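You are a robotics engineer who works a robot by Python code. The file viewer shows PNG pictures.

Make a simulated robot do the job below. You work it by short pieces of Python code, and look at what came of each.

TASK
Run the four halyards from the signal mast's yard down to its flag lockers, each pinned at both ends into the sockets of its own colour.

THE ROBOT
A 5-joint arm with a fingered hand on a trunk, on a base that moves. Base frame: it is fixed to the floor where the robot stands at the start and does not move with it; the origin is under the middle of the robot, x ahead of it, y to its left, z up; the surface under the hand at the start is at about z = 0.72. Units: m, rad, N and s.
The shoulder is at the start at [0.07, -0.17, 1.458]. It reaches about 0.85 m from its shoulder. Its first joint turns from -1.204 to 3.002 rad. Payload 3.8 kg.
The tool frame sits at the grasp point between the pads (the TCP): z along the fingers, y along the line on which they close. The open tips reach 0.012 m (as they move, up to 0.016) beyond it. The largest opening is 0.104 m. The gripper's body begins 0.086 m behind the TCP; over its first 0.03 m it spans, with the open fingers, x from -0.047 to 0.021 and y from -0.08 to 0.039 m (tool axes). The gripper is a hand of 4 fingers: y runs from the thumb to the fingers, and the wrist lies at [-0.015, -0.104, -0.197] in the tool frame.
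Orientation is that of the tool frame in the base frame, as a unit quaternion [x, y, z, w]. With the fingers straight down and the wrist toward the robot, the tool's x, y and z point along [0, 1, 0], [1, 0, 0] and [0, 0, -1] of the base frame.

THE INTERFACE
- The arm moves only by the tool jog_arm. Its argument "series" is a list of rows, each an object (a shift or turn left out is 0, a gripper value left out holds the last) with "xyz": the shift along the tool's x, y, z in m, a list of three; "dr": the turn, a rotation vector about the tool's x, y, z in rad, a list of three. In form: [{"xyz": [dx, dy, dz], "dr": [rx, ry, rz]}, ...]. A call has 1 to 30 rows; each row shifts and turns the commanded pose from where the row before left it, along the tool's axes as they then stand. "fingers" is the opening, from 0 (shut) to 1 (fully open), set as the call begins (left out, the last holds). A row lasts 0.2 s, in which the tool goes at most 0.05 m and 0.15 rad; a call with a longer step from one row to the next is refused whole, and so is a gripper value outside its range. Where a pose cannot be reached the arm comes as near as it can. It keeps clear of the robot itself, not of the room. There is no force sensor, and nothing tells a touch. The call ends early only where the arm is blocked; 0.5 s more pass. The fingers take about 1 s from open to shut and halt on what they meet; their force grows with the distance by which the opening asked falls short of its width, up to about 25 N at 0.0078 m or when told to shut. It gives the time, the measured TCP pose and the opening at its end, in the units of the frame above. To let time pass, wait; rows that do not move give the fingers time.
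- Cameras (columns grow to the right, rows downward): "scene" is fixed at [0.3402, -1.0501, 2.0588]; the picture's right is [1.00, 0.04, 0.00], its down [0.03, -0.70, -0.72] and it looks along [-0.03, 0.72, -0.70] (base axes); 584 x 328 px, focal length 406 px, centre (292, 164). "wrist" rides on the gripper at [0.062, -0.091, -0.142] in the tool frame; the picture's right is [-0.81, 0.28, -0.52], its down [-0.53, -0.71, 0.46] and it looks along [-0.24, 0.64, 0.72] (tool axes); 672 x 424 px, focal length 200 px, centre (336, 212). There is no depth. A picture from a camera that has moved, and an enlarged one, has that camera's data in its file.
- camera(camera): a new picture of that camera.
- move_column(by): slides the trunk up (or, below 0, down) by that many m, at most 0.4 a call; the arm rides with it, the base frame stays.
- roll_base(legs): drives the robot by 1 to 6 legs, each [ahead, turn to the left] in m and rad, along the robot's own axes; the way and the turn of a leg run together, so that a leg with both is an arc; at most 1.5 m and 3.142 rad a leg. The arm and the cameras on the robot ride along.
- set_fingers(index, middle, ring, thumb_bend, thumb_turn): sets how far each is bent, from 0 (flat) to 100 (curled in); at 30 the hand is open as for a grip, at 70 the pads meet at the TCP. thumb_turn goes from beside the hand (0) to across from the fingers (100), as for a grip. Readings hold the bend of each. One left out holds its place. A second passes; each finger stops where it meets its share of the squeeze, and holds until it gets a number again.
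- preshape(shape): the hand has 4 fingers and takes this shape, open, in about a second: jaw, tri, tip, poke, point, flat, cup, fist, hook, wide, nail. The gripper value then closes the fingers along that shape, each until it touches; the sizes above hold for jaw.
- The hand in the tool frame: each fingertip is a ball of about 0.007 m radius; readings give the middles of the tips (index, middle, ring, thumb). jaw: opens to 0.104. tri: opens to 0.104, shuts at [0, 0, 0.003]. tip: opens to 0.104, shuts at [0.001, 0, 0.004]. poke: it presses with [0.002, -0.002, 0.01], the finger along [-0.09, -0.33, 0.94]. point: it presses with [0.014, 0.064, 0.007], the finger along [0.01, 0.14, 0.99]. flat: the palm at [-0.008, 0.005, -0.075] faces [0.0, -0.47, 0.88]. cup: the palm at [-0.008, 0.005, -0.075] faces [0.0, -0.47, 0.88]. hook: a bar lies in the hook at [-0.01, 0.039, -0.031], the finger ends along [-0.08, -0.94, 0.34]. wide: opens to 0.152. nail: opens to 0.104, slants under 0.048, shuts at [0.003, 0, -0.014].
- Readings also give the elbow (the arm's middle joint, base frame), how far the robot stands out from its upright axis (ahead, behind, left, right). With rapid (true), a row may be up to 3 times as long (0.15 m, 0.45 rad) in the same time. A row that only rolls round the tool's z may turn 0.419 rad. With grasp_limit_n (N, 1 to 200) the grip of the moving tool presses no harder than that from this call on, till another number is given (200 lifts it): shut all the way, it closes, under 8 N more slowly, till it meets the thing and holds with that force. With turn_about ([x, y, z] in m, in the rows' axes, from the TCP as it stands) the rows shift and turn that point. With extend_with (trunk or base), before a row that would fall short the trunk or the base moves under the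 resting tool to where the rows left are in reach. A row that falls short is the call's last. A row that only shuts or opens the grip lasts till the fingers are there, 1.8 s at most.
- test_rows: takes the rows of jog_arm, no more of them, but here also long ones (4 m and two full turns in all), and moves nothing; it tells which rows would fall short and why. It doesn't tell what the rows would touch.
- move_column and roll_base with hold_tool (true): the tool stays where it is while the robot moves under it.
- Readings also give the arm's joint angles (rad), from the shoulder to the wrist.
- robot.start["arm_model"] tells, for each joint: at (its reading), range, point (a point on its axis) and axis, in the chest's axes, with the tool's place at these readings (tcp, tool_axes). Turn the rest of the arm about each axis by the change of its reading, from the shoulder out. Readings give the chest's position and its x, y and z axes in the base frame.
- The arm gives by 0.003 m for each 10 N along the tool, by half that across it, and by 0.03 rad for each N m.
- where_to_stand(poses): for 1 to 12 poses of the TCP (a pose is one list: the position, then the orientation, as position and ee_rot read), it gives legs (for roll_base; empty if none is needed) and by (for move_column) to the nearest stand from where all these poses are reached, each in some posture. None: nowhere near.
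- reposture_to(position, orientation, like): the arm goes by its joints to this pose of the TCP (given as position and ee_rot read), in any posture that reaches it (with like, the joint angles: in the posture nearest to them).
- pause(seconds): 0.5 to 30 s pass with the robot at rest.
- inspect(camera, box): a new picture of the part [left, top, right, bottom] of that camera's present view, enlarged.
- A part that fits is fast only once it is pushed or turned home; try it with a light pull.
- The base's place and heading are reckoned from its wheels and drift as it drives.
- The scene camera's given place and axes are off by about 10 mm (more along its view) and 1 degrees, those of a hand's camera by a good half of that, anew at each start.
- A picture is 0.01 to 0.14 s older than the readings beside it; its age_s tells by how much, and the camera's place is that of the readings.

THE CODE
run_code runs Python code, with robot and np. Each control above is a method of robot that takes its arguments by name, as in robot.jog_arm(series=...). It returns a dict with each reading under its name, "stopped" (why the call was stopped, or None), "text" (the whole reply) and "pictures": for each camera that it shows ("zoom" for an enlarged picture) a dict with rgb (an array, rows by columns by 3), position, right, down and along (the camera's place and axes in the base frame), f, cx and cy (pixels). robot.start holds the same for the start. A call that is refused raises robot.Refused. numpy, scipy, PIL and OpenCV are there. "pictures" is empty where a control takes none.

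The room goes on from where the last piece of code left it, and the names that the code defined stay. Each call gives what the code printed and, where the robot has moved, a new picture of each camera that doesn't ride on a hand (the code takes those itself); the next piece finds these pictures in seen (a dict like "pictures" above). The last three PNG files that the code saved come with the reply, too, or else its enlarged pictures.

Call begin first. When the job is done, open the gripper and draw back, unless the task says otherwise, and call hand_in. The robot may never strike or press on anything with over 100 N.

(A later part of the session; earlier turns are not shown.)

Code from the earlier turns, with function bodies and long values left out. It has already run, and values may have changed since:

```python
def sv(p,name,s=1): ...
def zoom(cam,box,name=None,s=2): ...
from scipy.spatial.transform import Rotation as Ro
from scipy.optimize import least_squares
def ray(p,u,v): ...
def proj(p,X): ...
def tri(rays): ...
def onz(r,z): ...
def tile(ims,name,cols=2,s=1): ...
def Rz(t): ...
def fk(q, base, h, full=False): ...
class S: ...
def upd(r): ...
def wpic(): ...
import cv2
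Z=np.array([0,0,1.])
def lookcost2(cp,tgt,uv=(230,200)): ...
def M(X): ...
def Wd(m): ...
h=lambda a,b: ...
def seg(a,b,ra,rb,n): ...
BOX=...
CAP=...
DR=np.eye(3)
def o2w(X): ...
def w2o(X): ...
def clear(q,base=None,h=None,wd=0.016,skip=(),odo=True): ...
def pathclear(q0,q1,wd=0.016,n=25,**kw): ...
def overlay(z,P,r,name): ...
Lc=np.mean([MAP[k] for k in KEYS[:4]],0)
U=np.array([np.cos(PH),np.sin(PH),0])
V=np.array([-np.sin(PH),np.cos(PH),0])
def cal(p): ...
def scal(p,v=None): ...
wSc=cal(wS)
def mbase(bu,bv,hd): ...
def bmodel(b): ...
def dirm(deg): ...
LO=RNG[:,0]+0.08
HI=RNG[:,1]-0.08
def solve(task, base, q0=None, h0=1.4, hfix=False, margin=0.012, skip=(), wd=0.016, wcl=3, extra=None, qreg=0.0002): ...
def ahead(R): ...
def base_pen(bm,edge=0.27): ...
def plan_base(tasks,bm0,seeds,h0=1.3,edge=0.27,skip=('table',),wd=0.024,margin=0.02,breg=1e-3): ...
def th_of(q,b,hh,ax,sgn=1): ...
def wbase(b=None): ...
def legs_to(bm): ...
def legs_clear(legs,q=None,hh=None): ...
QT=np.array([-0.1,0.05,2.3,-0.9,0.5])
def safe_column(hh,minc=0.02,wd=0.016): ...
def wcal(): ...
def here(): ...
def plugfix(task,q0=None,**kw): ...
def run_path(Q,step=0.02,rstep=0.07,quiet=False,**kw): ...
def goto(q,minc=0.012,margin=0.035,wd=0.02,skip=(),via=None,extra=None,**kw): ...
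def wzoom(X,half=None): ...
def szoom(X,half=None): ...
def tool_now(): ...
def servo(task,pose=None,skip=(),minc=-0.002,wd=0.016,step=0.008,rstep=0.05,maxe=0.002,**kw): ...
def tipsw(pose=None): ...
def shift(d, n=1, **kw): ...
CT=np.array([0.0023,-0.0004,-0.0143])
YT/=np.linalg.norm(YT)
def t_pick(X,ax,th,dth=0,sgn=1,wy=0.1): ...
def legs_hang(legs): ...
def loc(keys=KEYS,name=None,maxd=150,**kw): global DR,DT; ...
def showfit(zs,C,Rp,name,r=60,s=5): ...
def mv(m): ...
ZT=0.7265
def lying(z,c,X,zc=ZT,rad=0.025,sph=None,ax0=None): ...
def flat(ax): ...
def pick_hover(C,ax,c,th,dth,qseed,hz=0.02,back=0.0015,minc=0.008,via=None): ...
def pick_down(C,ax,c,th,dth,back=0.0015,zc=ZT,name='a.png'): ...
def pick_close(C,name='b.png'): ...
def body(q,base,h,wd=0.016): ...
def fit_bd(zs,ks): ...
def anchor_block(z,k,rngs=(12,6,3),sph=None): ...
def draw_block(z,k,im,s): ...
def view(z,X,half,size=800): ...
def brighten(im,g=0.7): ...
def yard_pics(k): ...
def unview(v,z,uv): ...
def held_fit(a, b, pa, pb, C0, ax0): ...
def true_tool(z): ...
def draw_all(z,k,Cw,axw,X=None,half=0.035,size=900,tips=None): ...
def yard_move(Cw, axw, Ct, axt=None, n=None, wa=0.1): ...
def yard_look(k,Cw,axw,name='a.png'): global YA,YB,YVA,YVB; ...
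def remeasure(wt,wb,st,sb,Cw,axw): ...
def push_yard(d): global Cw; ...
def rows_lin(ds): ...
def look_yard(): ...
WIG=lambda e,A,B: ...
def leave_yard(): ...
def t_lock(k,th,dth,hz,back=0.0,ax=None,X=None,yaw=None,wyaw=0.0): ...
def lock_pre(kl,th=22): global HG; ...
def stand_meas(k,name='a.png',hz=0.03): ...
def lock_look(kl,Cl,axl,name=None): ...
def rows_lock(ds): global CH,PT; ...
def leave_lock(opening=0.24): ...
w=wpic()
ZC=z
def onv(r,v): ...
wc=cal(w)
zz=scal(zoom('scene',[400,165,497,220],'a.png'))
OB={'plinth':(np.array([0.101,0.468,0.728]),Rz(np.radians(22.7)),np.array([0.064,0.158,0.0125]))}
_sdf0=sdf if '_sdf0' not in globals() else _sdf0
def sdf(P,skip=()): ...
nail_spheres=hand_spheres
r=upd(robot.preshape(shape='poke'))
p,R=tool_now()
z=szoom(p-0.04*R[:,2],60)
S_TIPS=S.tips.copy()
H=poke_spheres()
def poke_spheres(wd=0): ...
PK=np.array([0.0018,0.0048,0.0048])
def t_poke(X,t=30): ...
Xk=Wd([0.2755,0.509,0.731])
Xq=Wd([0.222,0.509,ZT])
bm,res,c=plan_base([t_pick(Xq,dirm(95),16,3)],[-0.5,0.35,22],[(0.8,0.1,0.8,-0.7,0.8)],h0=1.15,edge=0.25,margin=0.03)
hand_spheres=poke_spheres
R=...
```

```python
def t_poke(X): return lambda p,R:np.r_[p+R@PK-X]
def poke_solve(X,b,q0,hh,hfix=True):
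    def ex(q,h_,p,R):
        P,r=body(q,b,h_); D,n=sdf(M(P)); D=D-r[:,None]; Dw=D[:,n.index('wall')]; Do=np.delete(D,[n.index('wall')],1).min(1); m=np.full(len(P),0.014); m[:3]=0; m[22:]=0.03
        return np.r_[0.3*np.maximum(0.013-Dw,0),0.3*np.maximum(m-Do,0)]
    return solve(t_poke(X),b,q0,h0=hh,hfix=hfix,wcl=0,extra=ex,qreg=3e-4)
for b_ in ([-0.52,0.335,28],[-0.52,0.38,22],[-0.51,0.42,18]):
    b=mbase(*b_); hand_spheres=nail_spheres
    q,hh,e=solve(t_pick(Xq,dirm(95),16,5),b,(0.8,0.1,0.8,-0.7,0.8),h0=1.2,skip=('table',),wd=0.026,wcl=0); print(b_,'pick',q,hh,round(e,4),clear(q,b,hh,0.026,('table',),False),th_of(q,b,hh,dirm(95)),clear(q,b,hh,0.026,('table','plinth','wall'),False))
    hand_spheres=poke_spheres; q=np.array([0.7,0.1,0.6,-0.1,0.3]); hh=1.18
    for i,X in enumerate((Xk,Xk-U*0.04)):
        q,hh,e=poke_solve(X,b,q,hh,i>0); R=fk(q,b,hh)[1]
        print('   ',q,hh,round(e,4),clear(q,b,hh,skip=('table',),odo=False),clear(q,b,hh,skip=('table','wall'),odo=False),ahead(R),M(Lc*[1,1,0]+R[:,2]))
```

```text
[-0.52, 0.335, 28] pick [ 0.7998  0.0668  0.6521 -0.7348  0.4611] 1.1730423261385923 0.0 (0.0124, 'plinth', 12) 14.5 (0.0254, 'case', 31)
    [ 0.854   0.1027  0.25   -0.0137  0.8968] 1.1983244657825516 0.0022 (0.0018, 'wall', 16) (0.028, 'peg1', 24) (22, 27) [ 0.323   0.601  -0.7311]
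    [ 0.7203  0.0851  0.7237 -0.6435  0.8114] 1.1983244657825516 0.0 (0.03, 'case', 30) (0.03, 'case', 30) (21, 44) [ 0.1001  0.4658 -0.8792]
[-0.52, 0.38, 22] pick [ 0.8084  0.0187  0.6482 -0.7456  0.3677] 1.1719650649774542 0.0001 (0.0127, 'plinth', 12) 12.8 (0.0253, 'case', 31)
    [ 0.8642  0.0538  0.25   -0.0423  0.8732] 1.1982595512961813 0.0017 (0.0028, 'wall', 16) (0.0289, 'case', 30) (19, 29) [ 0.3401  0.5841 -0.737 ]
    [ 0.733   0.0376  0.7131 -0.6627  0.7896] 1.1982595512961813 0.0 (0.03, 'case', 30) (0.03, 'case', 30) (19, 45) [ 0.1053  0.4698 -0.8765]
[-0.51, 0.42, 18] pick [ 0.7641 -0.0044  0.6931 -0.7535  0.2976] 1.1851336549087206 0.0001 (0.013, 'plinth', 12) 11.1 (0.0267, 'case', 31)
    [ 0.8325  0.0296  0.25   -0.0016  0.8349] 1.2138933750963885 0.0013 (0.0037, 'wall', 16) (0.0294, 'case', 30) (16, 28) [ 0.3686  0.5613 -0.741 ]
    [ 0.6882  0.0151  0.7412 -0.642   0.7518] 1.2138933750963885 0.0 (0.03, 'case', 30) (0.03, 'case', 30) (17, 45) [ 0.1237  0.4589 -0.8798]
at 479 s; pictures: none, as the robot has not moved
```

```python
b=mbase(-0.49,0.42,18); hand_spheres=poke_spheres
AT=np.array([0,0.602,0.799])
def poke_q(X,pitch,roll,b,hh,q0=(0.8,0.05,0.7,-0.2,0.3)):
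    def ex(q,h_,p,R): return np.array([0.1*(q[4]-roll)])
    return solve(lambda p,R:np.r_[p+R@PK-X,0.1*((R@AT)[2]+np.sin(np.radians(pitch)))],b,q0,h0=hh,hfix=True,wcl=0,extra=ex,qreg=1e-5)
for hh in (1.16,):
  for pitch in (14,18,22):
    for roll in (0,0.3,0.6,0.9):
        o=[]
        for X in (Xk,Xk-U*0.04):
            q,_,e=poke_q(X,pitch,roll,b,hh); o+=[round(e,4),clear(q,b,hh,skip=('table',),odo=False),clear(q,b,hh,skip=('table','wall'),odo=False)]
        P,r=body(q,b,hh); print(pitch,roll,q,o[:3],o[5],'table',np.round((P[3:,2]-r[3:]).min()-0.7205,3))
```

```text
14 0 [ 0.3787 -0.0205  1.167  -0.219   0.    ] [0.0, (-0.0531, 'case', 31), (-0.0531, 'case', 31)] (-0.0634, 'case', 30) table 0.008
14 0.3 [ 0.3757 -0.0058  1.1503 -0.1992  0.3   ] [0.0, (-0.0499, 'case', 31), (-0.0499, 'case', 31)] (-0.0573, 'case', 30) table 0.01
14 0.6 [ 0.3724  0.0053  1.1254 -0.171   0.6   ] [0.0, (-0.0457, 'case', 31), (-0.0457, 'case', 31)] (-0.0524, 'case', 30) table 0.011
14 0.9 [ 0.37    0.0117  1.0928 -0.1362  0.9   ] [0.0, (-0.0445, 'case', 30), (-0.0445, 'case', 30)] (-0.0493, 'case', 30) table 0.001
18 0 [ 0.3964 -0.0203  1.1909 -0.3305  0.    ] [0.0, (-0.0462, 'case', 31), (-0.0462, 'case', 31)] (-0.0651, 'case', 30) table 0.01
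18 0.3 [ 0.391  -0.0058  1.1786 -0.3126  0.3   ] [0.0, (-0.0476, 'case', 31), (-0.0476, 'case', 31)] (-0.0589, 'case', 30) table 0.013
18 0.6 [ 0.3842  0.0052  1.1599 -0.2872  0.6   ] [0.0, (-0.0463, 'case', 31), (-0.0463, 'case', 31)] (-0.0539, 'case', 30) table 0.013
18 0.9 [ 0.3775  0.0117  1.1352 -0.2557  0.9   ] [0.0, (-0.044, 'case', 31), (-0.044, 'case', 31)] (-0.0505, 'case', 30) table 0.003
22 0 [ 0.4196 -0.02    1.204  -0.4366  0.    ] [0.0, (-0.0385, 'case', 31), (-0.0385, 'case', 31)] (-0.0572, 'case', 30) table 0.013
22 0.3 [ 0.4119 -0.0057  1.196  -0.4207  0.3   ] [0.0, (-0.0412, 'case', 31), (-0.0412, 'case', 31)] (-0.0607, 'case', 30) table 0.015
22 0.6 [ 0.402   0.0052  1.1833 -0.3981  0.6   ] [0.0, (-0.0431, 'case', 31), (-0.0431, 'case', 31)] (-0.0558, 'case', 30) table 0.015
22 0.9 [ 0.3912  0.0116  1.1659 -0.37    0.9   ] [0.0, (-0.0438, 'case', 31), (-0.0438, 'case', 31)] (-0.0522, 'case', 30) table 0.005
at 479 s; pictures: none, as the robot has not moved
```

```python
def poke_all(v0,edge):
    def f(v):
        bm=np.r_[v[:2],np.degrees(v[2])]; b=mbase(*bm); hh=v[3]; out=[base_pen(bm,edge)]
        for i,X in enumerate((Xk,Xk-U*0.04)):
            q=v[4+5*i:9+5*i]; p,R=fk(q,b,hh); out.append(3*(p+R@PK-X))
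            P,r=body(q,b,hh); D,n=sdf(M(P)); D=D-r[:,None]; Dw=D[:,n.index('wall')]; Do=np.delete(D,[n.index('wall')],1).min(1); m=np.full(len(P),0.012); m[:4]=0; m[22:]=0.03
            out.append(np.maximum(0.012-Dw,0)); out.append(np.maximum(m-Do,0))
        out.append(0.003*(v[4:9]-v[9:14])); out.append(0.003*(v[:3]-v0[:3])); return np.concatenate(out)
    lo=LO.copy(); lo[2]=0.35
    s=least_squares(f,v0,bounds=(np.r_[-9,-9,-9,1.0,lo,lo],np.r_[9,9,9,1.46,HI,HI]),max_nfev=150); v=s.x; bm=np.r_[v[:2],np.degrees(v[2])]; b=mbase(*bm)
    print(bm,round(v[3],3),round(np.sqrt(2*s.cost),4))
    for i in (0,1):
        q=v[4+5*i:9+5*i]; print('   ',q,clear(q,b,v[3],skip=('table',),odo=False),clear(q,b,v[3],skip=('table','wall'),odo=False),ahead(fk(q,b,v[3])[1]))
    return v
for bm0 in ([-0.5,0.42,18],[-0.48,0.25,35],[-0.5,0.55,8]):
    q0=[0.7,0.03,0.5,-0.05,0.5]; vv=poke_all(np.r_[bm0[:2],np.radians(bm0[2]),1.22,q0,q0],0.26)
```

```text
[-0.4822  0.366  26.0504] 1.25 0.0115
    [ 0.6825  0.0366  0.4567  0.0042 -0.5632] (0.0032, 'wall', 18) (0.0248, 'plinth', 26) (24, 24)
    [ 0.5485  0.0559  0.83   -0.4661  0.2965] (0.0249, 'plinth', 13) (0.0249, 'plinth', 13) (22, 38)
[-0.4965  0.3354 34.6739] 1.249 0.0119
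    [ 0.677   0.1635  0.4015  0.112  -0.2273] (0.0018, 'wall', 18) (0.0275, 'plinth', 26) (26, 21)
    [ 0.5367  0.1739  0.824  -0.4562  0.4542] (0.0244, 'plinth', 13) (0.0244, 'plinth', 13) (23, 37)
[-0.5315  0.6201 32.4278] 1.266 0.0092
    [0.5396 0.4796 0.35   0.2184 0.2935] (0.0056, 'wall', 18) (0.0287, 'case', 30) (8, 21)
    [ 0.33    0.4965  0.8974 -0.3994  0.2927] (0.0231, 'plinth', 13) (0.0231, 'plinth', 13) (2, 35)
at 479 s; pictures: none, as the robot has not moved
```

```python
def drive(bm,minc=0.05,hang=False):
    legs=legs_to(bm); c=legs_clear(legs); print(np.round(legs,3).tolist(),c, legs_hang(legs) if hang else '')
    assert c[0]>minc and (not hang or legs_hang(legs)[0]>0.025)
    r=upd(robot.roll_base(legs=legs)); print(bmodel(wbase()))
    if 'bump' in r['text'] or 'block' in r['text']: print(r['text'])
goto(QT)
drive([-0.49,0.36,26])
QL=np.array([0.0,0.5,2.1,-1.3,0.9]); p,R=fk(QL,wbase(),S.h); print(M(p),clear(QL))
def look_q(tgt,cp,uv=(230,230),seeds=((0,0.5,2.1,-1.3,0.9),(0,0.5,2.1,-1.3,-1),(0,0.5,2.1,-1.3,2.5))):
    out=[]
    for sd in seeds:
        q,_,e=plugfix(lambda p,R:lookcost2(cp,tgt,uv)(p,R)*[.3,.3,.3,1,1,1],sd); out.append((e+0.002*np.abs(q-S.q).sum(),q))
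    return min(out,key=lambda x:x[0])[1]
q=look_q(Lc+Z*0.06,Wd([-0.2,0.25,1.18])); print(q,clear(q)); goto(q); o=loc(name='a.png'); sv(wpic(),'b.png',1.5)
```

```text
path (0.0544, 'mtop', 2)
at [-0.0216  0.0568  1.1792] q err [ 0.004 -0.001  0.    -0.009  0.001] h 1.4589 w 0.0001
[[0.0, 1.103], [0.267, 0.0], [0.0, -0.848]] (0.1321, 'mtop', 18) 
[-0.4896  0.3551 25.7599]
[0.1092 0.2882 1.1056] (0.1591, 'wall', 16)
[-0.2931  0.6436  2.4333 -1.7872 -0.5324] (0.1323, 'ant0.14', 0)
path (0.1268, 'ant0.14', 0)
at [-0.0409  0.1532  1.1035] q err [-0.0049  0.0044  0.0047  0.0022  0.0084] h 1.4592 w 0.0001
localize ['Lr', 'Ly', 'Lg', 'Yr', 'Yy', 'Yg'] shift [ 1.2776 -1.4293  0.9234 -2.97  ] res px [ 0.1  0.1  0.2  0.   0.1 -0.1 -0.2  0.2 -0.1 -0.  -0.3 -0.5] base [-0.4902  0.3577 25.6076]
at 497 s; pictures: scene, a.png, b.png
```

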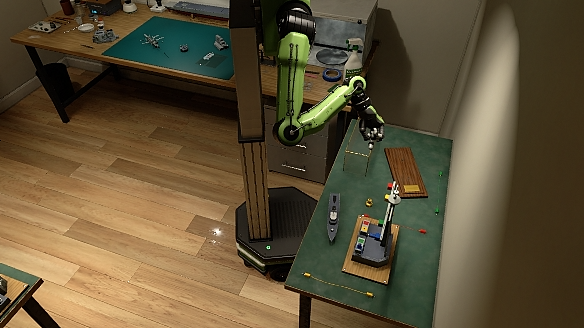

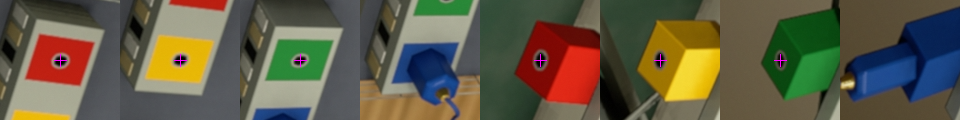

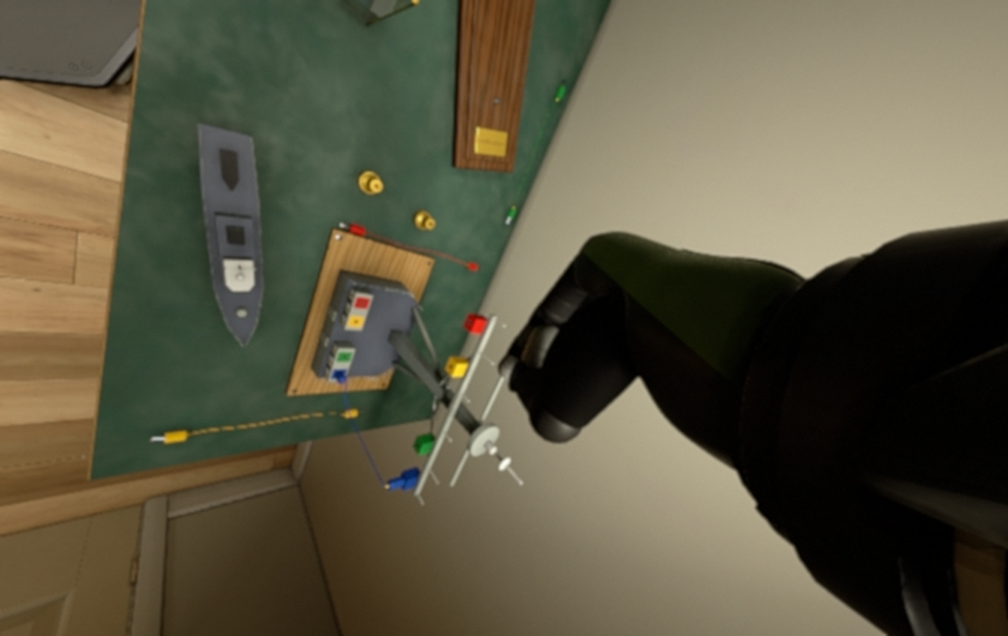

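```python
def poke_opt(X,q0,hh,hfix=True,wallm=0.014,qreg=1e-4):
    b=wbase()
    def ex(q,h_,p,R):
        P,r=body(q,b,h_); D,n=sdf(M(P)); D=D-r[:,None]; Dw=D[:,n.index('wall')]; Do=np.delete(D,[n.index('wall')],1).min(1); m=np.full(len(P),0.010); m[:4]=0; m[22:]=0.028
        return np.r_[0.2*np.maximum(wallm-Dw,0),0.2*np.maximum(m-Do,0),0.02*max(0.35-q[2],0)]
    return solve(lambda p,R:2*(p+R@PK-X),b,q0,h0=hh,hfix=hfix,wcl=0,extra=ex,qreg=qreg)
Xk=Wd([0.2700,0.5088+0.019,0.7308])
qk,hk,e=poke_opt(Xk,[0.68,0.04,0.46,0,-0.2],1.24,False); print(qk,hk,e,clear(qk,h=hk,skip=('table',)),clear(qk,h=hk,skip=('table','wall')),ahead(fk(qk,wbase(),hk)[1]))
qv,_,e=poke_opt(Xk+Z*0.045-U*0.035,qk,hk); print(qv,e,clear(qv,h=hk),clear(qv))
goto(qv); safe_column(hk)
Xg=Wd([0.2603,0.5088,ZT]); z=wzoom(Xg); r_=lying(z,'g',Xg,ax0=dirm(91),sph=None)
p,R=tool_now(); zs=szoom(Xg+0.02*Z,30); H=poke_spheres(); overlay(zs,H[:,:3]@R.T+p,H[:,3],'a.png'); tile([z['rgb'],wpic()['rgb']],'b.png')
```

```text
[ 0.7453  0.0241  0.3429  0.1181 -0.0669] 1.2320490282108498 0.0002771259017230946 (0.0034, 'wall', 18) (0.0256, 'peg2', 26) (24, 21)
[ 0.5312  0.0274  1.0263 -0.5651  0.4196] 4.003961642540259e-06 (0.0278, 'case', 30) (0.0321, 'wall', 18)
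path (0.0321, 'wall', 18)
at [0.2316 0.5252 1.003 ] q err [ 0.0068  0.0006 -0.0153  0.0061 -0.0046] h 1.4589 w 0.0001
not found
at 508 s; pictures: scene, a.png, b.png
```

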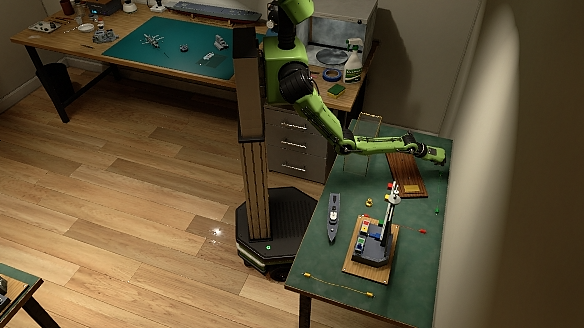

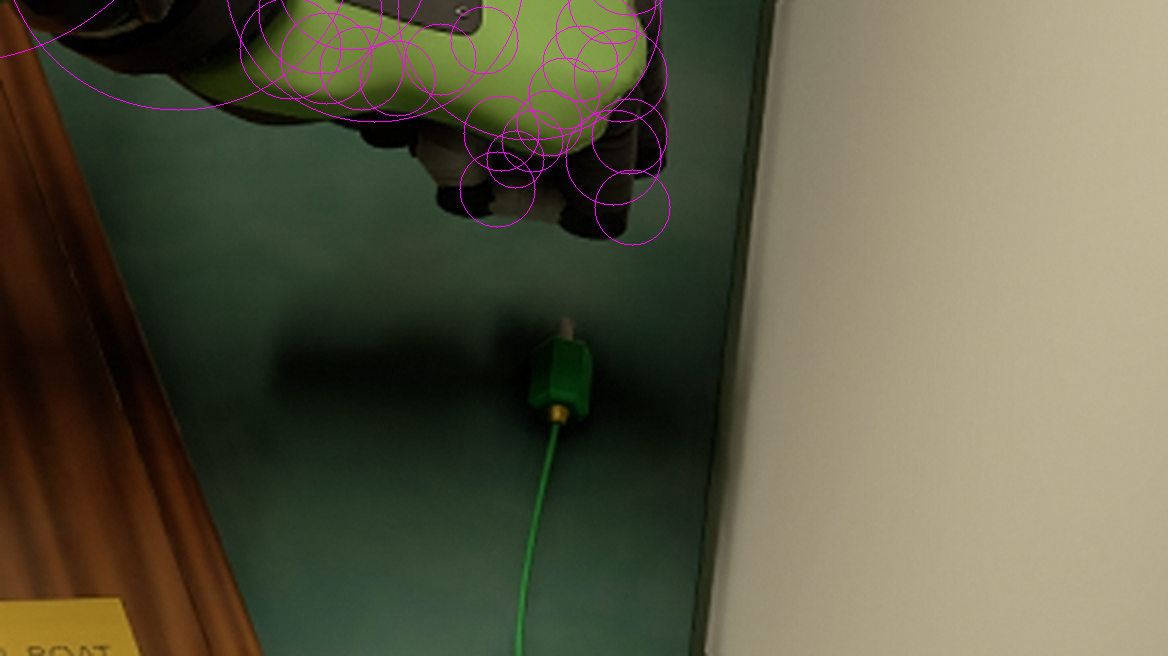

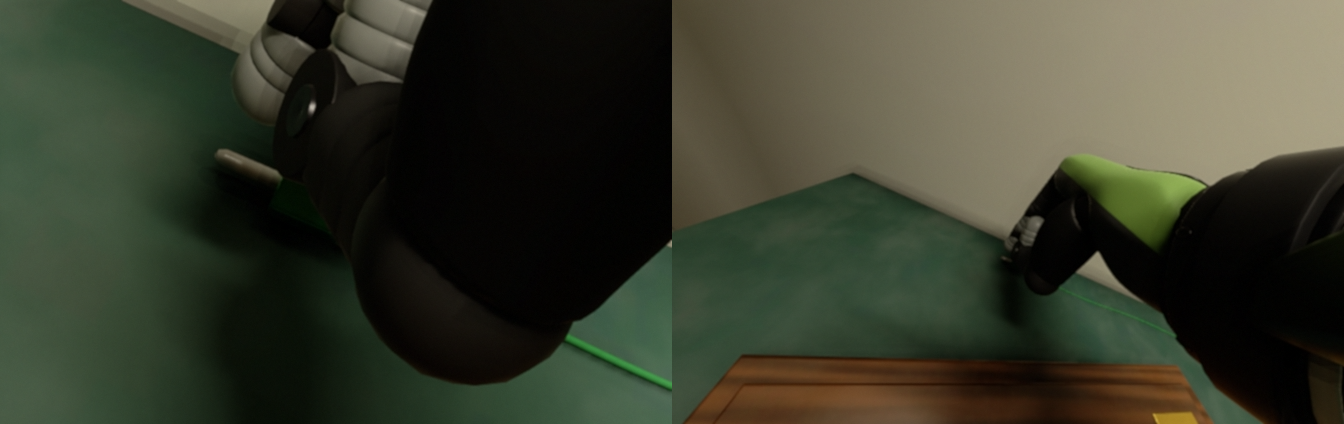

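```python
print('pin tip wrist',M(onz(ray(z,216,154),ZT)),'root',M(onz(ray(z,279,181),ZT)),'scene',M(onz(ray(zs,*h(568,318)),ZT)))
X,e=tri([ray(z,216,154),ray(zs,*h(568,320))]); print(M(X),e)
_ps=poke_spheres
def poke_spheres(wd=0):
    H=_ps(); H[18,:3]=[-0.03,0.024,-0.029]; return H
hand_spheres=poke_spheres
for X in (Xk,Wd([0.2755,0.5088,0.7308])):
    qk,_,e=poke_opt(X,[0.7,0.02,0.45,0,0.1],S.h); print(qk,e,clear(qk,skip=('table',)),clear(qk,skip=('table','wall')),ahead(fk(qk,wbase(),S.h)[1]))
```

```text
pin tip wrist [0.2585 0.5343 0.7265] root [0.259  0.5209 0.7265] scene [0.26   0.5317 0.7265]
[0.2607 0.5343 0.7239] [0.00027099636318720174, 0.0002709963631873637]
[ 0.7419  0.0258  0.3459  0.1166 -0.0533] 0.00016820972068253343 (0.0089, 'wall', 18) (0.0265, 'peg2', 26) (24, 21)
[ 0.7684  0.0009  0.4308 -0.2094 -1.1836] 2.855692198648275e-07 (0.014, 'wall', 18) (0.0278, 'plinth', 26) (26, 33)
at 508 s; pictures: none, as the robot has not moved
```

```python
Xk=Wd([0.2765,0.5105,0.7298])
qk,_,e=poke_opt(Xk,qk,S.h); qu,_,e1=poke_opt(Xk+Z*0.022-U*0.002,qk,S.h); qe,_,e2=poke_opt(Xk-U*0.04,qk,S.h); qm,_,e3=poke_opt(Xk-U*0.02,qk,S.h)
for q in (qu,qk,qm,qe): print(q,clear(q,skip=('table',)),clear(q,skip=('table','wall')),np.round(np.sort((body(q,wbase(),S.h)[0][:,2]-body(q,wbase(),S.h)[1]))[:5]-0.7205,3))
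qq,_,e=poke_opt(Xk+Z*0.04-U*0.025,qu,S.h); print(pathclear(S.q,qq),pathclear(qq,qu))
assert pathclear(S.q,qq)[0]>0.012 and pathclear(qq,qu)[0]>0.01
run_path([S.q,qq],step=0.01); servo(lambda p,R:np.r_[p+R@PK-(Xk+Z*0.022-U*0.002),0.01*Ro.from_matrix(R@fk(qu,wbase(),S.h)[1].T).as_rotvec()],minc=0.006)
def poke_view(name):
    p,R=tool_now(); print('tip',M(p+R@S.tips[0])); zs=szoom(Xg+0.01*Z,24); z=wzoom(Xg); H=poke_spheres(); P=H[:,:3]@R.T+p; ims=[]
    for zz in (z,zs):
        im=brighten(zz['rgb'],0.7).copy()
        for i in (0,16,18):
            c=proj(zz,P[i]); cv2.circle(im,(int(c[0]),int(c[1])),int(zz['f']*H[i,3]/((P[i]-zz['position'])@zz['along'])),(255,0,255),1)
        ims.append(im)
    if name: tile(ims,name)
    return ims
ims=poke_view('a.png')
```

```text
[ 0.7601 -0.0048  0.5865 -0.4617 -1.2833] (0.014, 'wall', 18) (0.065, 'case', 31) [0.024 0.027 0.03  0.035 0.039]
[ 0.8016 -0.0021  0.3634 -0.1873 -1.2341] (0.014, 'wall', 18) (0.0278, 'plinth', 26) [0.002 0.005 0.008 0.013 0.014]
[ 0.6733 -0.0126  0.6465 -0.3866 -1.2254] (0.032, 'wall', 18) (0.0335, 'case', 30) [0.002 0.006 0.009 0.014 0.015]
[ 0.9044 -0.0217  0.3656 -0.6794 -1.1894] (0.0387, 'wall', 18) (0.0418, 'plinth', 11) [0.002 0.006 0.01  0.016 0.02 ]
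(0.0259, 'wall', 18) (0.014, 'wall', 18)
at [0.247  0.5085 0.774 ] q err [-0.0055 -0.0007  0.0035  0.0009  0.0069] h 1.2332 w 0.0001
tip [0.275  0.5071 0.755 ]
at 514 s; pictures: scene, a.png
```

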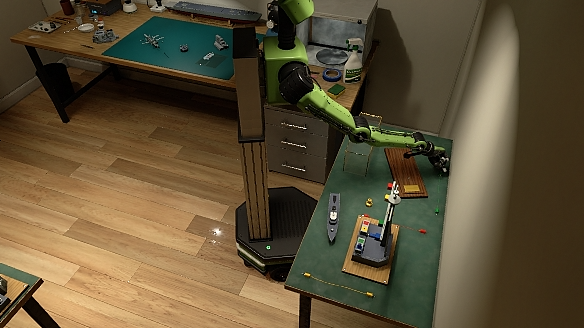

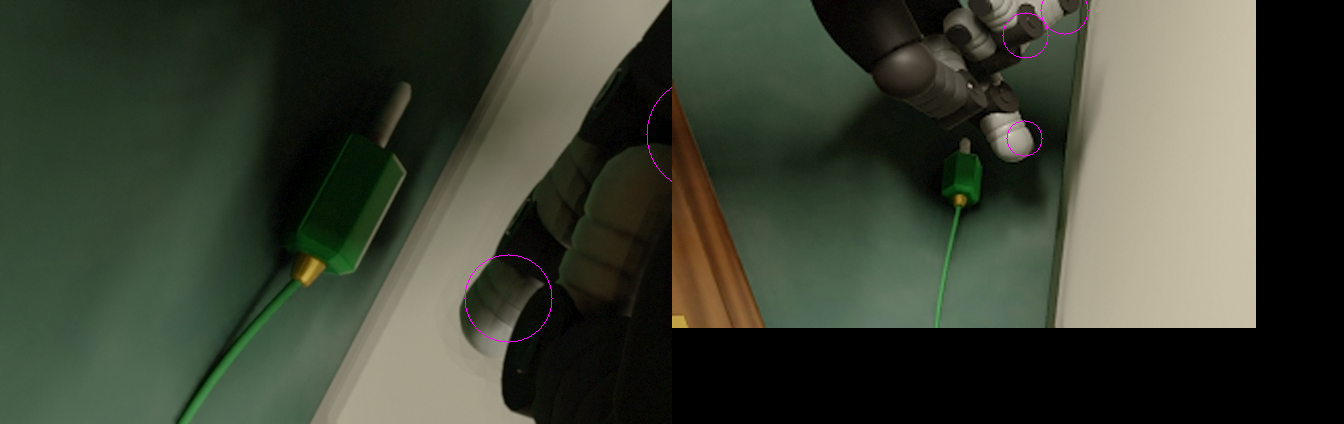

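```python
def poke_go(ds,step=0.004):
    p,R=here(); X=p+R@PK; q=S.q.copy(); Q=[q]
    for d in ds:
        X=X+mv(d); q,_,e=plugfix(lambda p2,R2:np.r_[p2+R2@PK-X,0.004*Ro.from_matrix(R2@R.T).as_rotvec(),0.0],q,extra=lambda q,h_,p,R:np.array([0.05*max(0.33-q[2],0)])); Q.append(q); print(q,round(e,4),clear(q,skip=('table',)),clear(q,skip=('table','wall')))
    run_path(Q,step=step,quiet=True)
poke_go([[0.0035,0.004,-0.012]]); ims=poke_view(None)
poke_go([[0.0,0.0,-0.012]]); ims+=poke_view(None); tile(ims,'a.png')
```

```text
[ 0.8618 -0.0054  0.3409 -0.318  -1.2849] 0.0 (0.0089, 'wall', 18) (0.0554, 'plinth', 26)
tip [0.2768 0.5104 0.7426]
[ 0.7971  0.0006  0.3195 -0.0516 -1.1153] 0.0017 (0.0116, 'wall', 18) (0.0146, 'plinth', 26)
tip [0.2771 0.5105 0.7306]
at 517 s; pictures: scene, a.png
```

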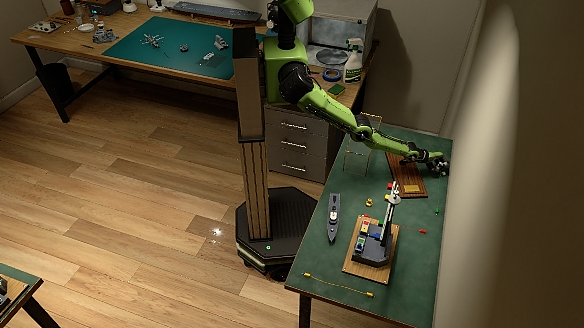

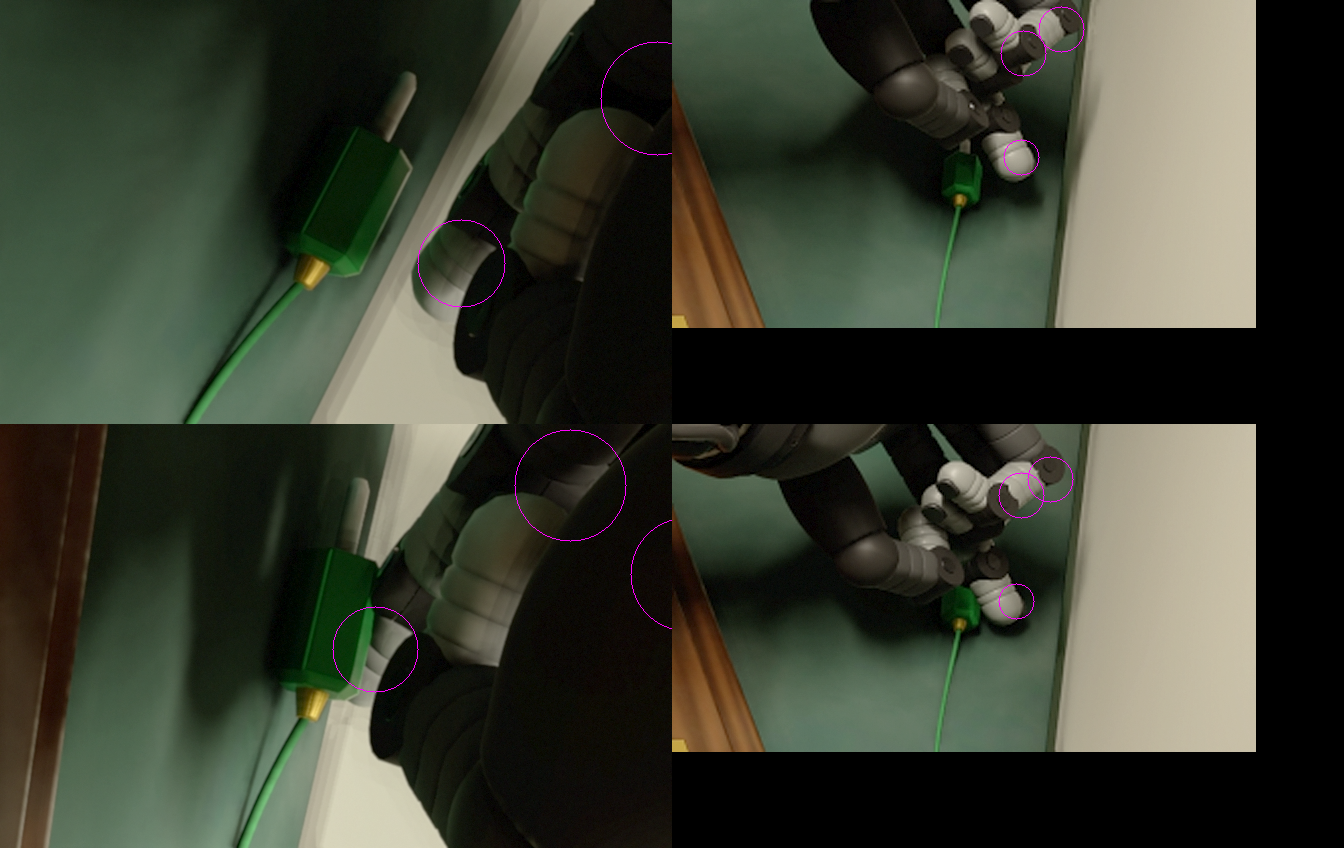

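```python
def poke_go(ds,step=0.003):
    p,R=here(); X=p+R@PK; q=S.q.copy(); Q=[q]; Rr=fk(qm,wbase(),S.h)[1]
    for d in ds:
        X=X+mv(d); q,_,e=plugfix(lambda p2,R2:np.r_[p2+R2@PK-X,0.004*Ro.from_matrix(R2@Rr.T).as_rotvec()],q,extra=lambda q,h_,p,R:np.array([0.1*max(0.36-q[2],0)])); Q.append(q); print(q,round(e,4),clear(q,skip=('table',)),clear(q,skip=('table','wall')))
        assert clear(q,skip=('table',))[0]>0.008
    run_path(Q,step=step,quiet=True,rstep=0.04)
poke_go([[-0.005,0.001,-0.0007],[-0.007,0.001,0],[-0.008,0,0]]); ims=poke_view('a.png')
```

```text
[ 0.8098 -0.0072  0.36   -0.2162 -1.2238] 0.0001 (0.016, 'wall', 18) (0.0318, 'plinth', 26)
[ 0.7576 -0.012   0.4796 -0.3041 -1.2243] 0.0 (0.0222, 'wall', 18) (0.0357, 'plinth', 26)
[ 0.6996 -0.0165  0.5928 -0.3593 -1.2259] 0.0 (0.0303, 'wall', 18) (0.0358, 'plinth', 26)
tip [0.2561 0.5099 0.7302]
at 520 s; pictures: scene, a.png
```

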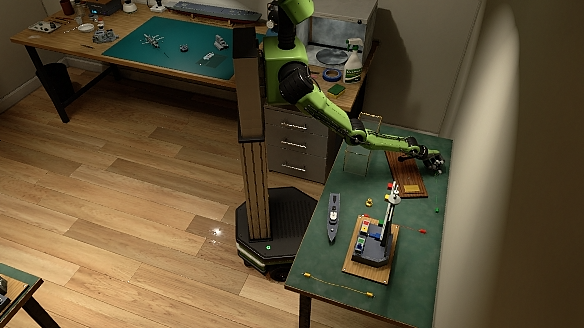

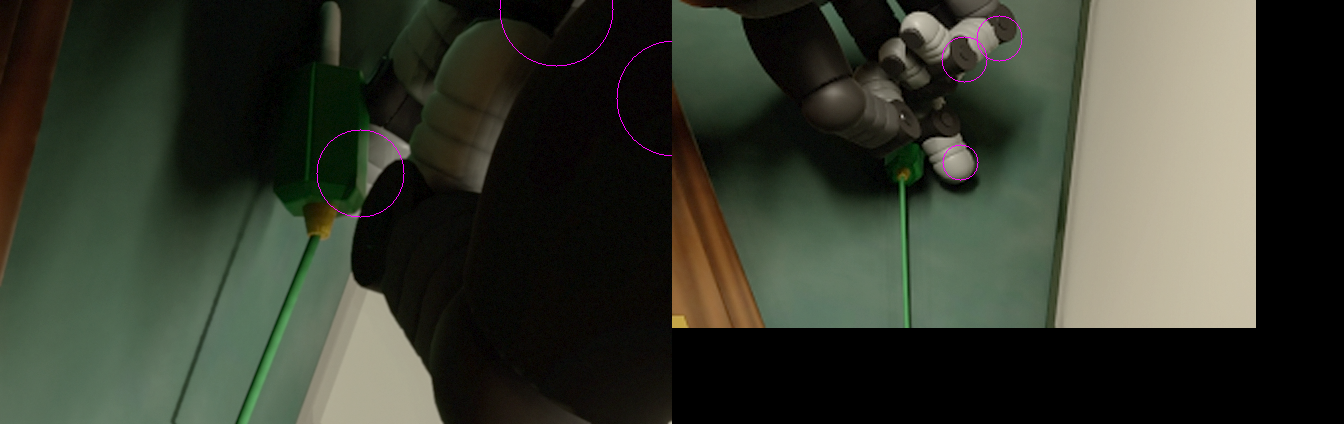

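```python
poke_go([[-0.005,-0.003,0],[-0.006,-0.002,0]])
poke_go([[0.004,0,0.004],[0.002,0,0.015],[-0.005,0.01,0.03]],step=0.005)
Xg=Wd([0.225,0.505,ZT]); z=wzoom(Xg); zs=szoom(Xg,24)
r_=lying(z,'g',Xg,ax0=dirm(110)); r2=lying(zs,'g',Xg,ax0=dirm(110))
ims=[z['rgb'],zs['rgb']]; tile(ims,'a.png')
if r_: showfit([z,zs],*r_,'b.png')
```

```text
[ 0.6644 -0.0168  0.6611 -0.3924 -1.2265] 0.0 (0.0313, 'case', 30) (0.0313, 'case', 30)
[ 0.6283 -0.0181  0.7279 -0.423  -1.2275] 0.0 (0.0247, 'case', 30) (0.0247, 'case', 30)
[ 0.6364 -0.0165  0.7281 -0.4313 -1.2269] 0.0 (0.0284, 'case', 30) (0.0284, 'case', 30)
[ 0.6237 -0.0157  0.8061 -0.4964 -1.2269] 0.0 (0.0339, 'case', 30) (0.0339, 'case', 30)
[ 0.5972 -0.0315  0.9604 -0.6242 -1.2319] 0.0001 (0.0408, 'wall', 18) (0.0437, 'case', 30)
lying [0.2283 0.5001 0.7265] 97.4 0.156
lying [0.2288 0.4976 0.7265] 96.2 0.159
at 525 s; pictures: scene, a.png, b.png
```

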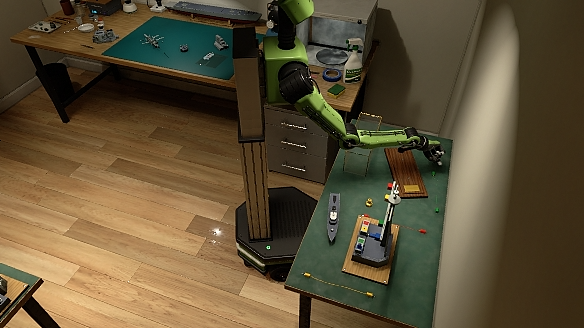

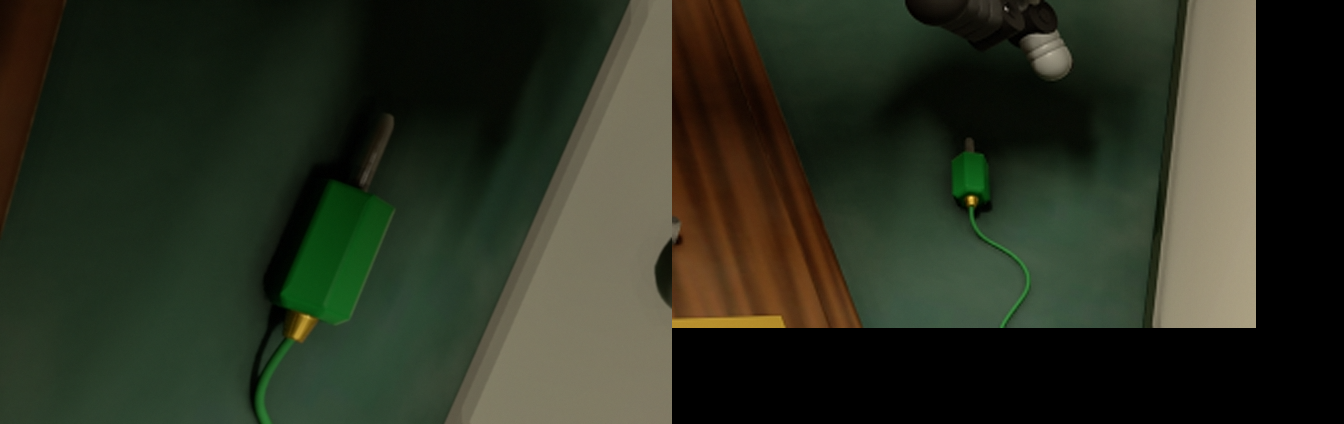

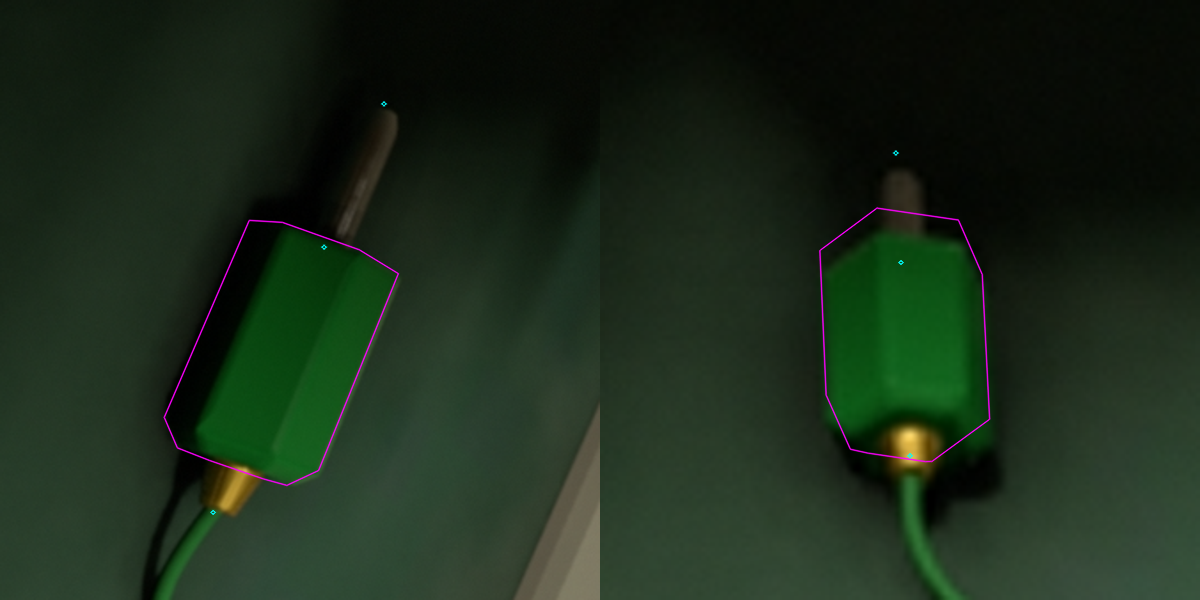

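```python
C,Rp=r_; C=C+U*0.0005; ax=dirm(97)
q,_,e=plugfix(lambda p,R:t_pick(C+Z*0.085-U*0.035,ax,14,6,wy=0.03)(p,R),[0.7,0.02,0.9,-0.9,0.45]); print(q,e); goto(q,margin=0.03)
upd(robot.preshape(shape='nail')); upd(robot.jog_arm(series=[{}]*4,fingers=0.25)); hand_spheres=nail_spheres
p,R=tool_now(); zs=szoom(p-0.03*R[:,2],40); H=hand_spheres(0.026); overlay(zs,H[:,:3]@R.T+p,H[:,3],'a.png')
for hh in (S.h,1.21,1.19):
    qg,_,e=solve(t_pick(C-ax*0.0015,ax,15,4),wbase(),q,h0=hh,hfix=True,wcl=0); print(hh,qg,e,clear(qg,h=hh,wd=0.026,skip=('table',)),clear(qg,h=hh,wd=0.026,skip=('table','wall')),clear(qg,h=hh,wd=0.026,skip=('table','wall','plinth')),th_of(qg,wbase(),hh,ax))
```

```text
[ 0.5426  0.0371  1.2175 -1.0496  0.3973] 2.253574010387305e-05
path (0.0402, 'wall', 18)
at [0.1955 0.5001 0.7959] q err [ 0.0004 -0.0001 -0.0015 -0.0014 -0.0033] h 1.2332 w 0.0001
1.2332 [ 0.7502  0.0509  0.5388 -0.5842  0.3765] 6.53592313232342e-05 (0.0086, 'wall', 4) (0.015, 'plinth', 12) (0.0593, 'case', 31) 11.7
1.21 [ 0.7003  0.0526  0.7205 -0.7167  0.3776] 6.804917762963344e-05 (0.0087, 'wall', 4) (0.015, 'plinth', 12) (0.0351, 'case', 31) 11.6
1.19 [ 0.6787  0.0539  0.8327 -0.8079  0.3776] 7.016954315788312e-05 (0.0087, 'wall', 4) (0.015, 'plinth', 12) (0.0185, 'case', 31) 11.5
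at 534 s; pictures: scene, a.png
```

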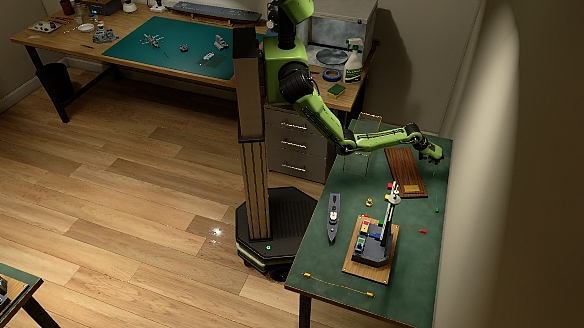

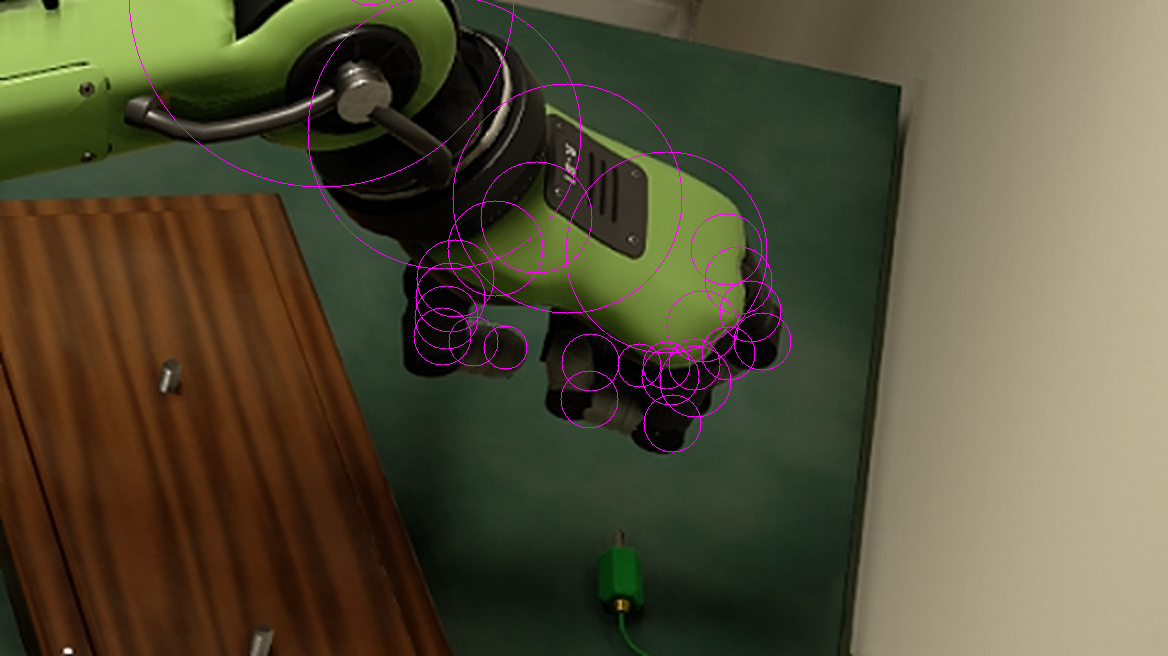

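```python
safe_column(1.222,wd=0.026)
def t_pick(X,ax,th,dth=0,sgn=1,wy=0.04):
    def f(p,R):
        t=np.degrees(np.arctan2(R[:,2]@ax,sgn*R[:,0]@ax)); y=sgn*np.cross(-Z,ax); dy=R@YT-y
        return np.r_[p+R@CT-X,wy*dy[:2],0.1*dy[2],0.002*(max(abs(t-th)-dth,0)),2e-5*(t-th)]
    return f
pick_hover(C,ax,'g',16,2,qg,minc=0.006)
C,ax=pick_down(C,ax,'g',16,2)
```

```text
hover [ 0.6733  0.054   0.7869 -0.7439  0.4341] 0.0018487416036605025
path (0.0085, 'wall', 4)
at [0.229  0.5004 0.7309] q err [ 0.0007 -0.002   0.0021 -0.0081  0.0019] h 1.2232 w 0.025
plug [0.2304 0.5006 0.7265] 97.4 0.16 in tool [-0.001   0.0009  0.0113]
plug [0.2292 0.5007 0.7265] 96.6 0.269 in tool [-0.0004 -0.0005  0.0044]
tips [[0.2496 0.5006 0.7286]
 [0.2092 0.497  0.7275]] th 13.8
in tool [ 0.0008 -0.0005  0.0017] [ 0.9686 -0.0343  0.2461]
at 540 s; pictures: scene, a.png
```

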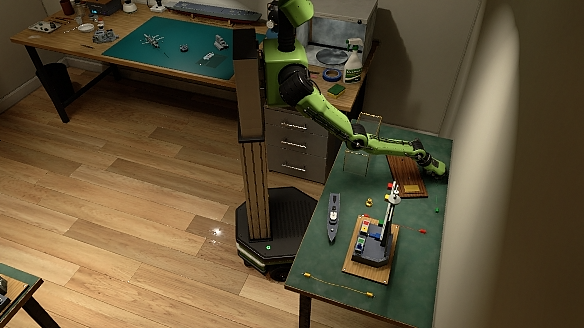

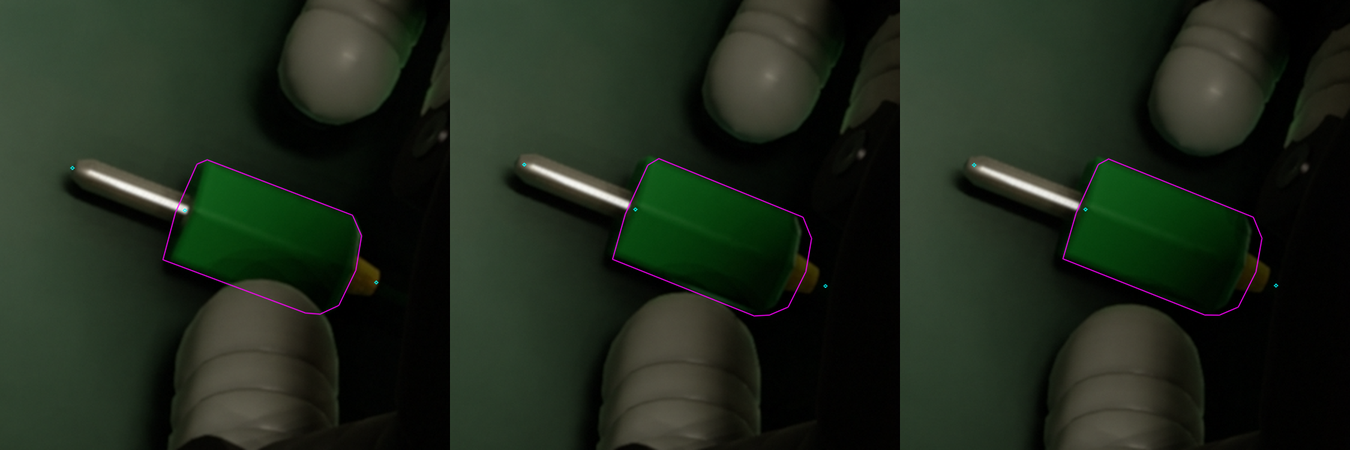

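```python
def settle_down(C,n=4):
    # step down until the wrist picture stops changing (nails on the mat)
    def pin_uv():
        z=zoom('wrist',[280,205,392,276]); g=cv2.cvtColor(z['rgb'],cv2.COLOR_RGB2GRAY).astype(np.float32); return g
    c=proj(wcal(),w2o(C)); g0=pin_uv(); cx,cy=int((c[0]-280)*6),int((c[1]-205)*6); tot=0
    for i in range(n):
        shift(-0.0012*Z,1); g1=pin_uv(); Tm=g0[cy-75:cy+5,cx-150:cx-20]; m=cv2.matchTemplate(g1[cy-95:cy+25,cx-170:cx],Tm,cv2.TM_CCOEFF_NORMED); _,mx,_,l=cv2.minMaxLoc(m); d=np.array(l)-20; g0=g1
        print('step',i,'picture shift',d,round(mx,2),tipsw()[:,2])
        if np.hypot(*d)<1.5 and i>0: break
settle_down(C,3)
```

```text
step 0 picture shift [ 2 -2] 1.0 [0.7285 0.7293]
step 1 picture shift [ 1 -1] 1.0 [0.7284 0.7292]
at 541 s; pictures: scene, 825_zoom.png, 827_zoom.png, 830_zoom.png
```

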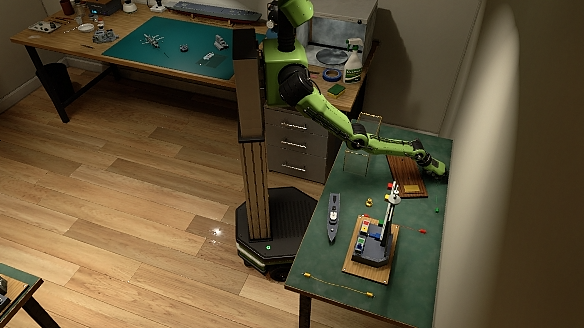

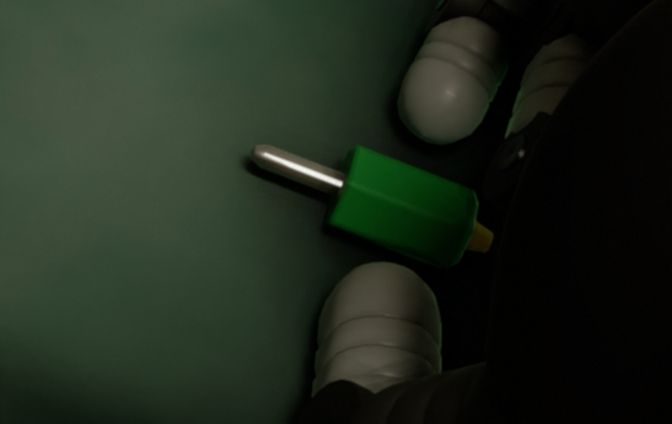

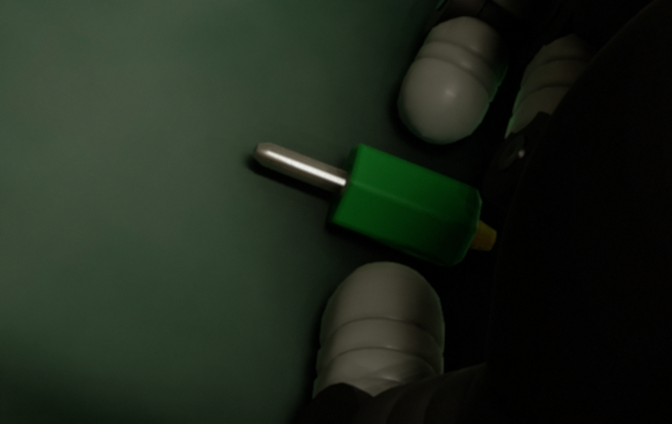

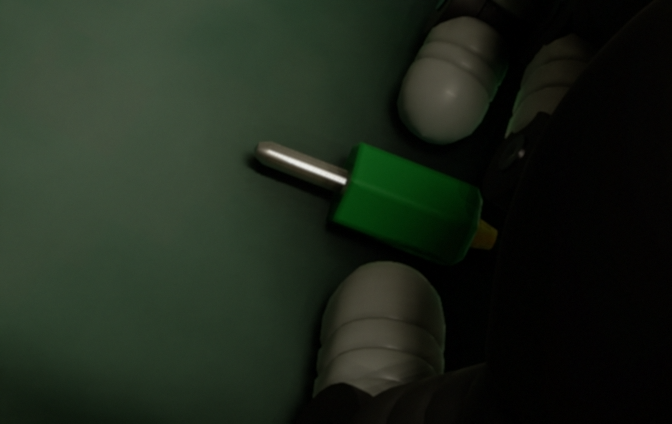

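```python
shift(0.0008*Z,1); pick_close(C)
```

```text
0.0088 [ 0.0042  0.01   -0.014   0.0029 -0.0139 -0.0165]
0.0075
0.007 [ 0.0041  0.0092 -0.0139  0.0026 -0.0127 -0.0146]
at 545 s; pictures: scene, b.png
```

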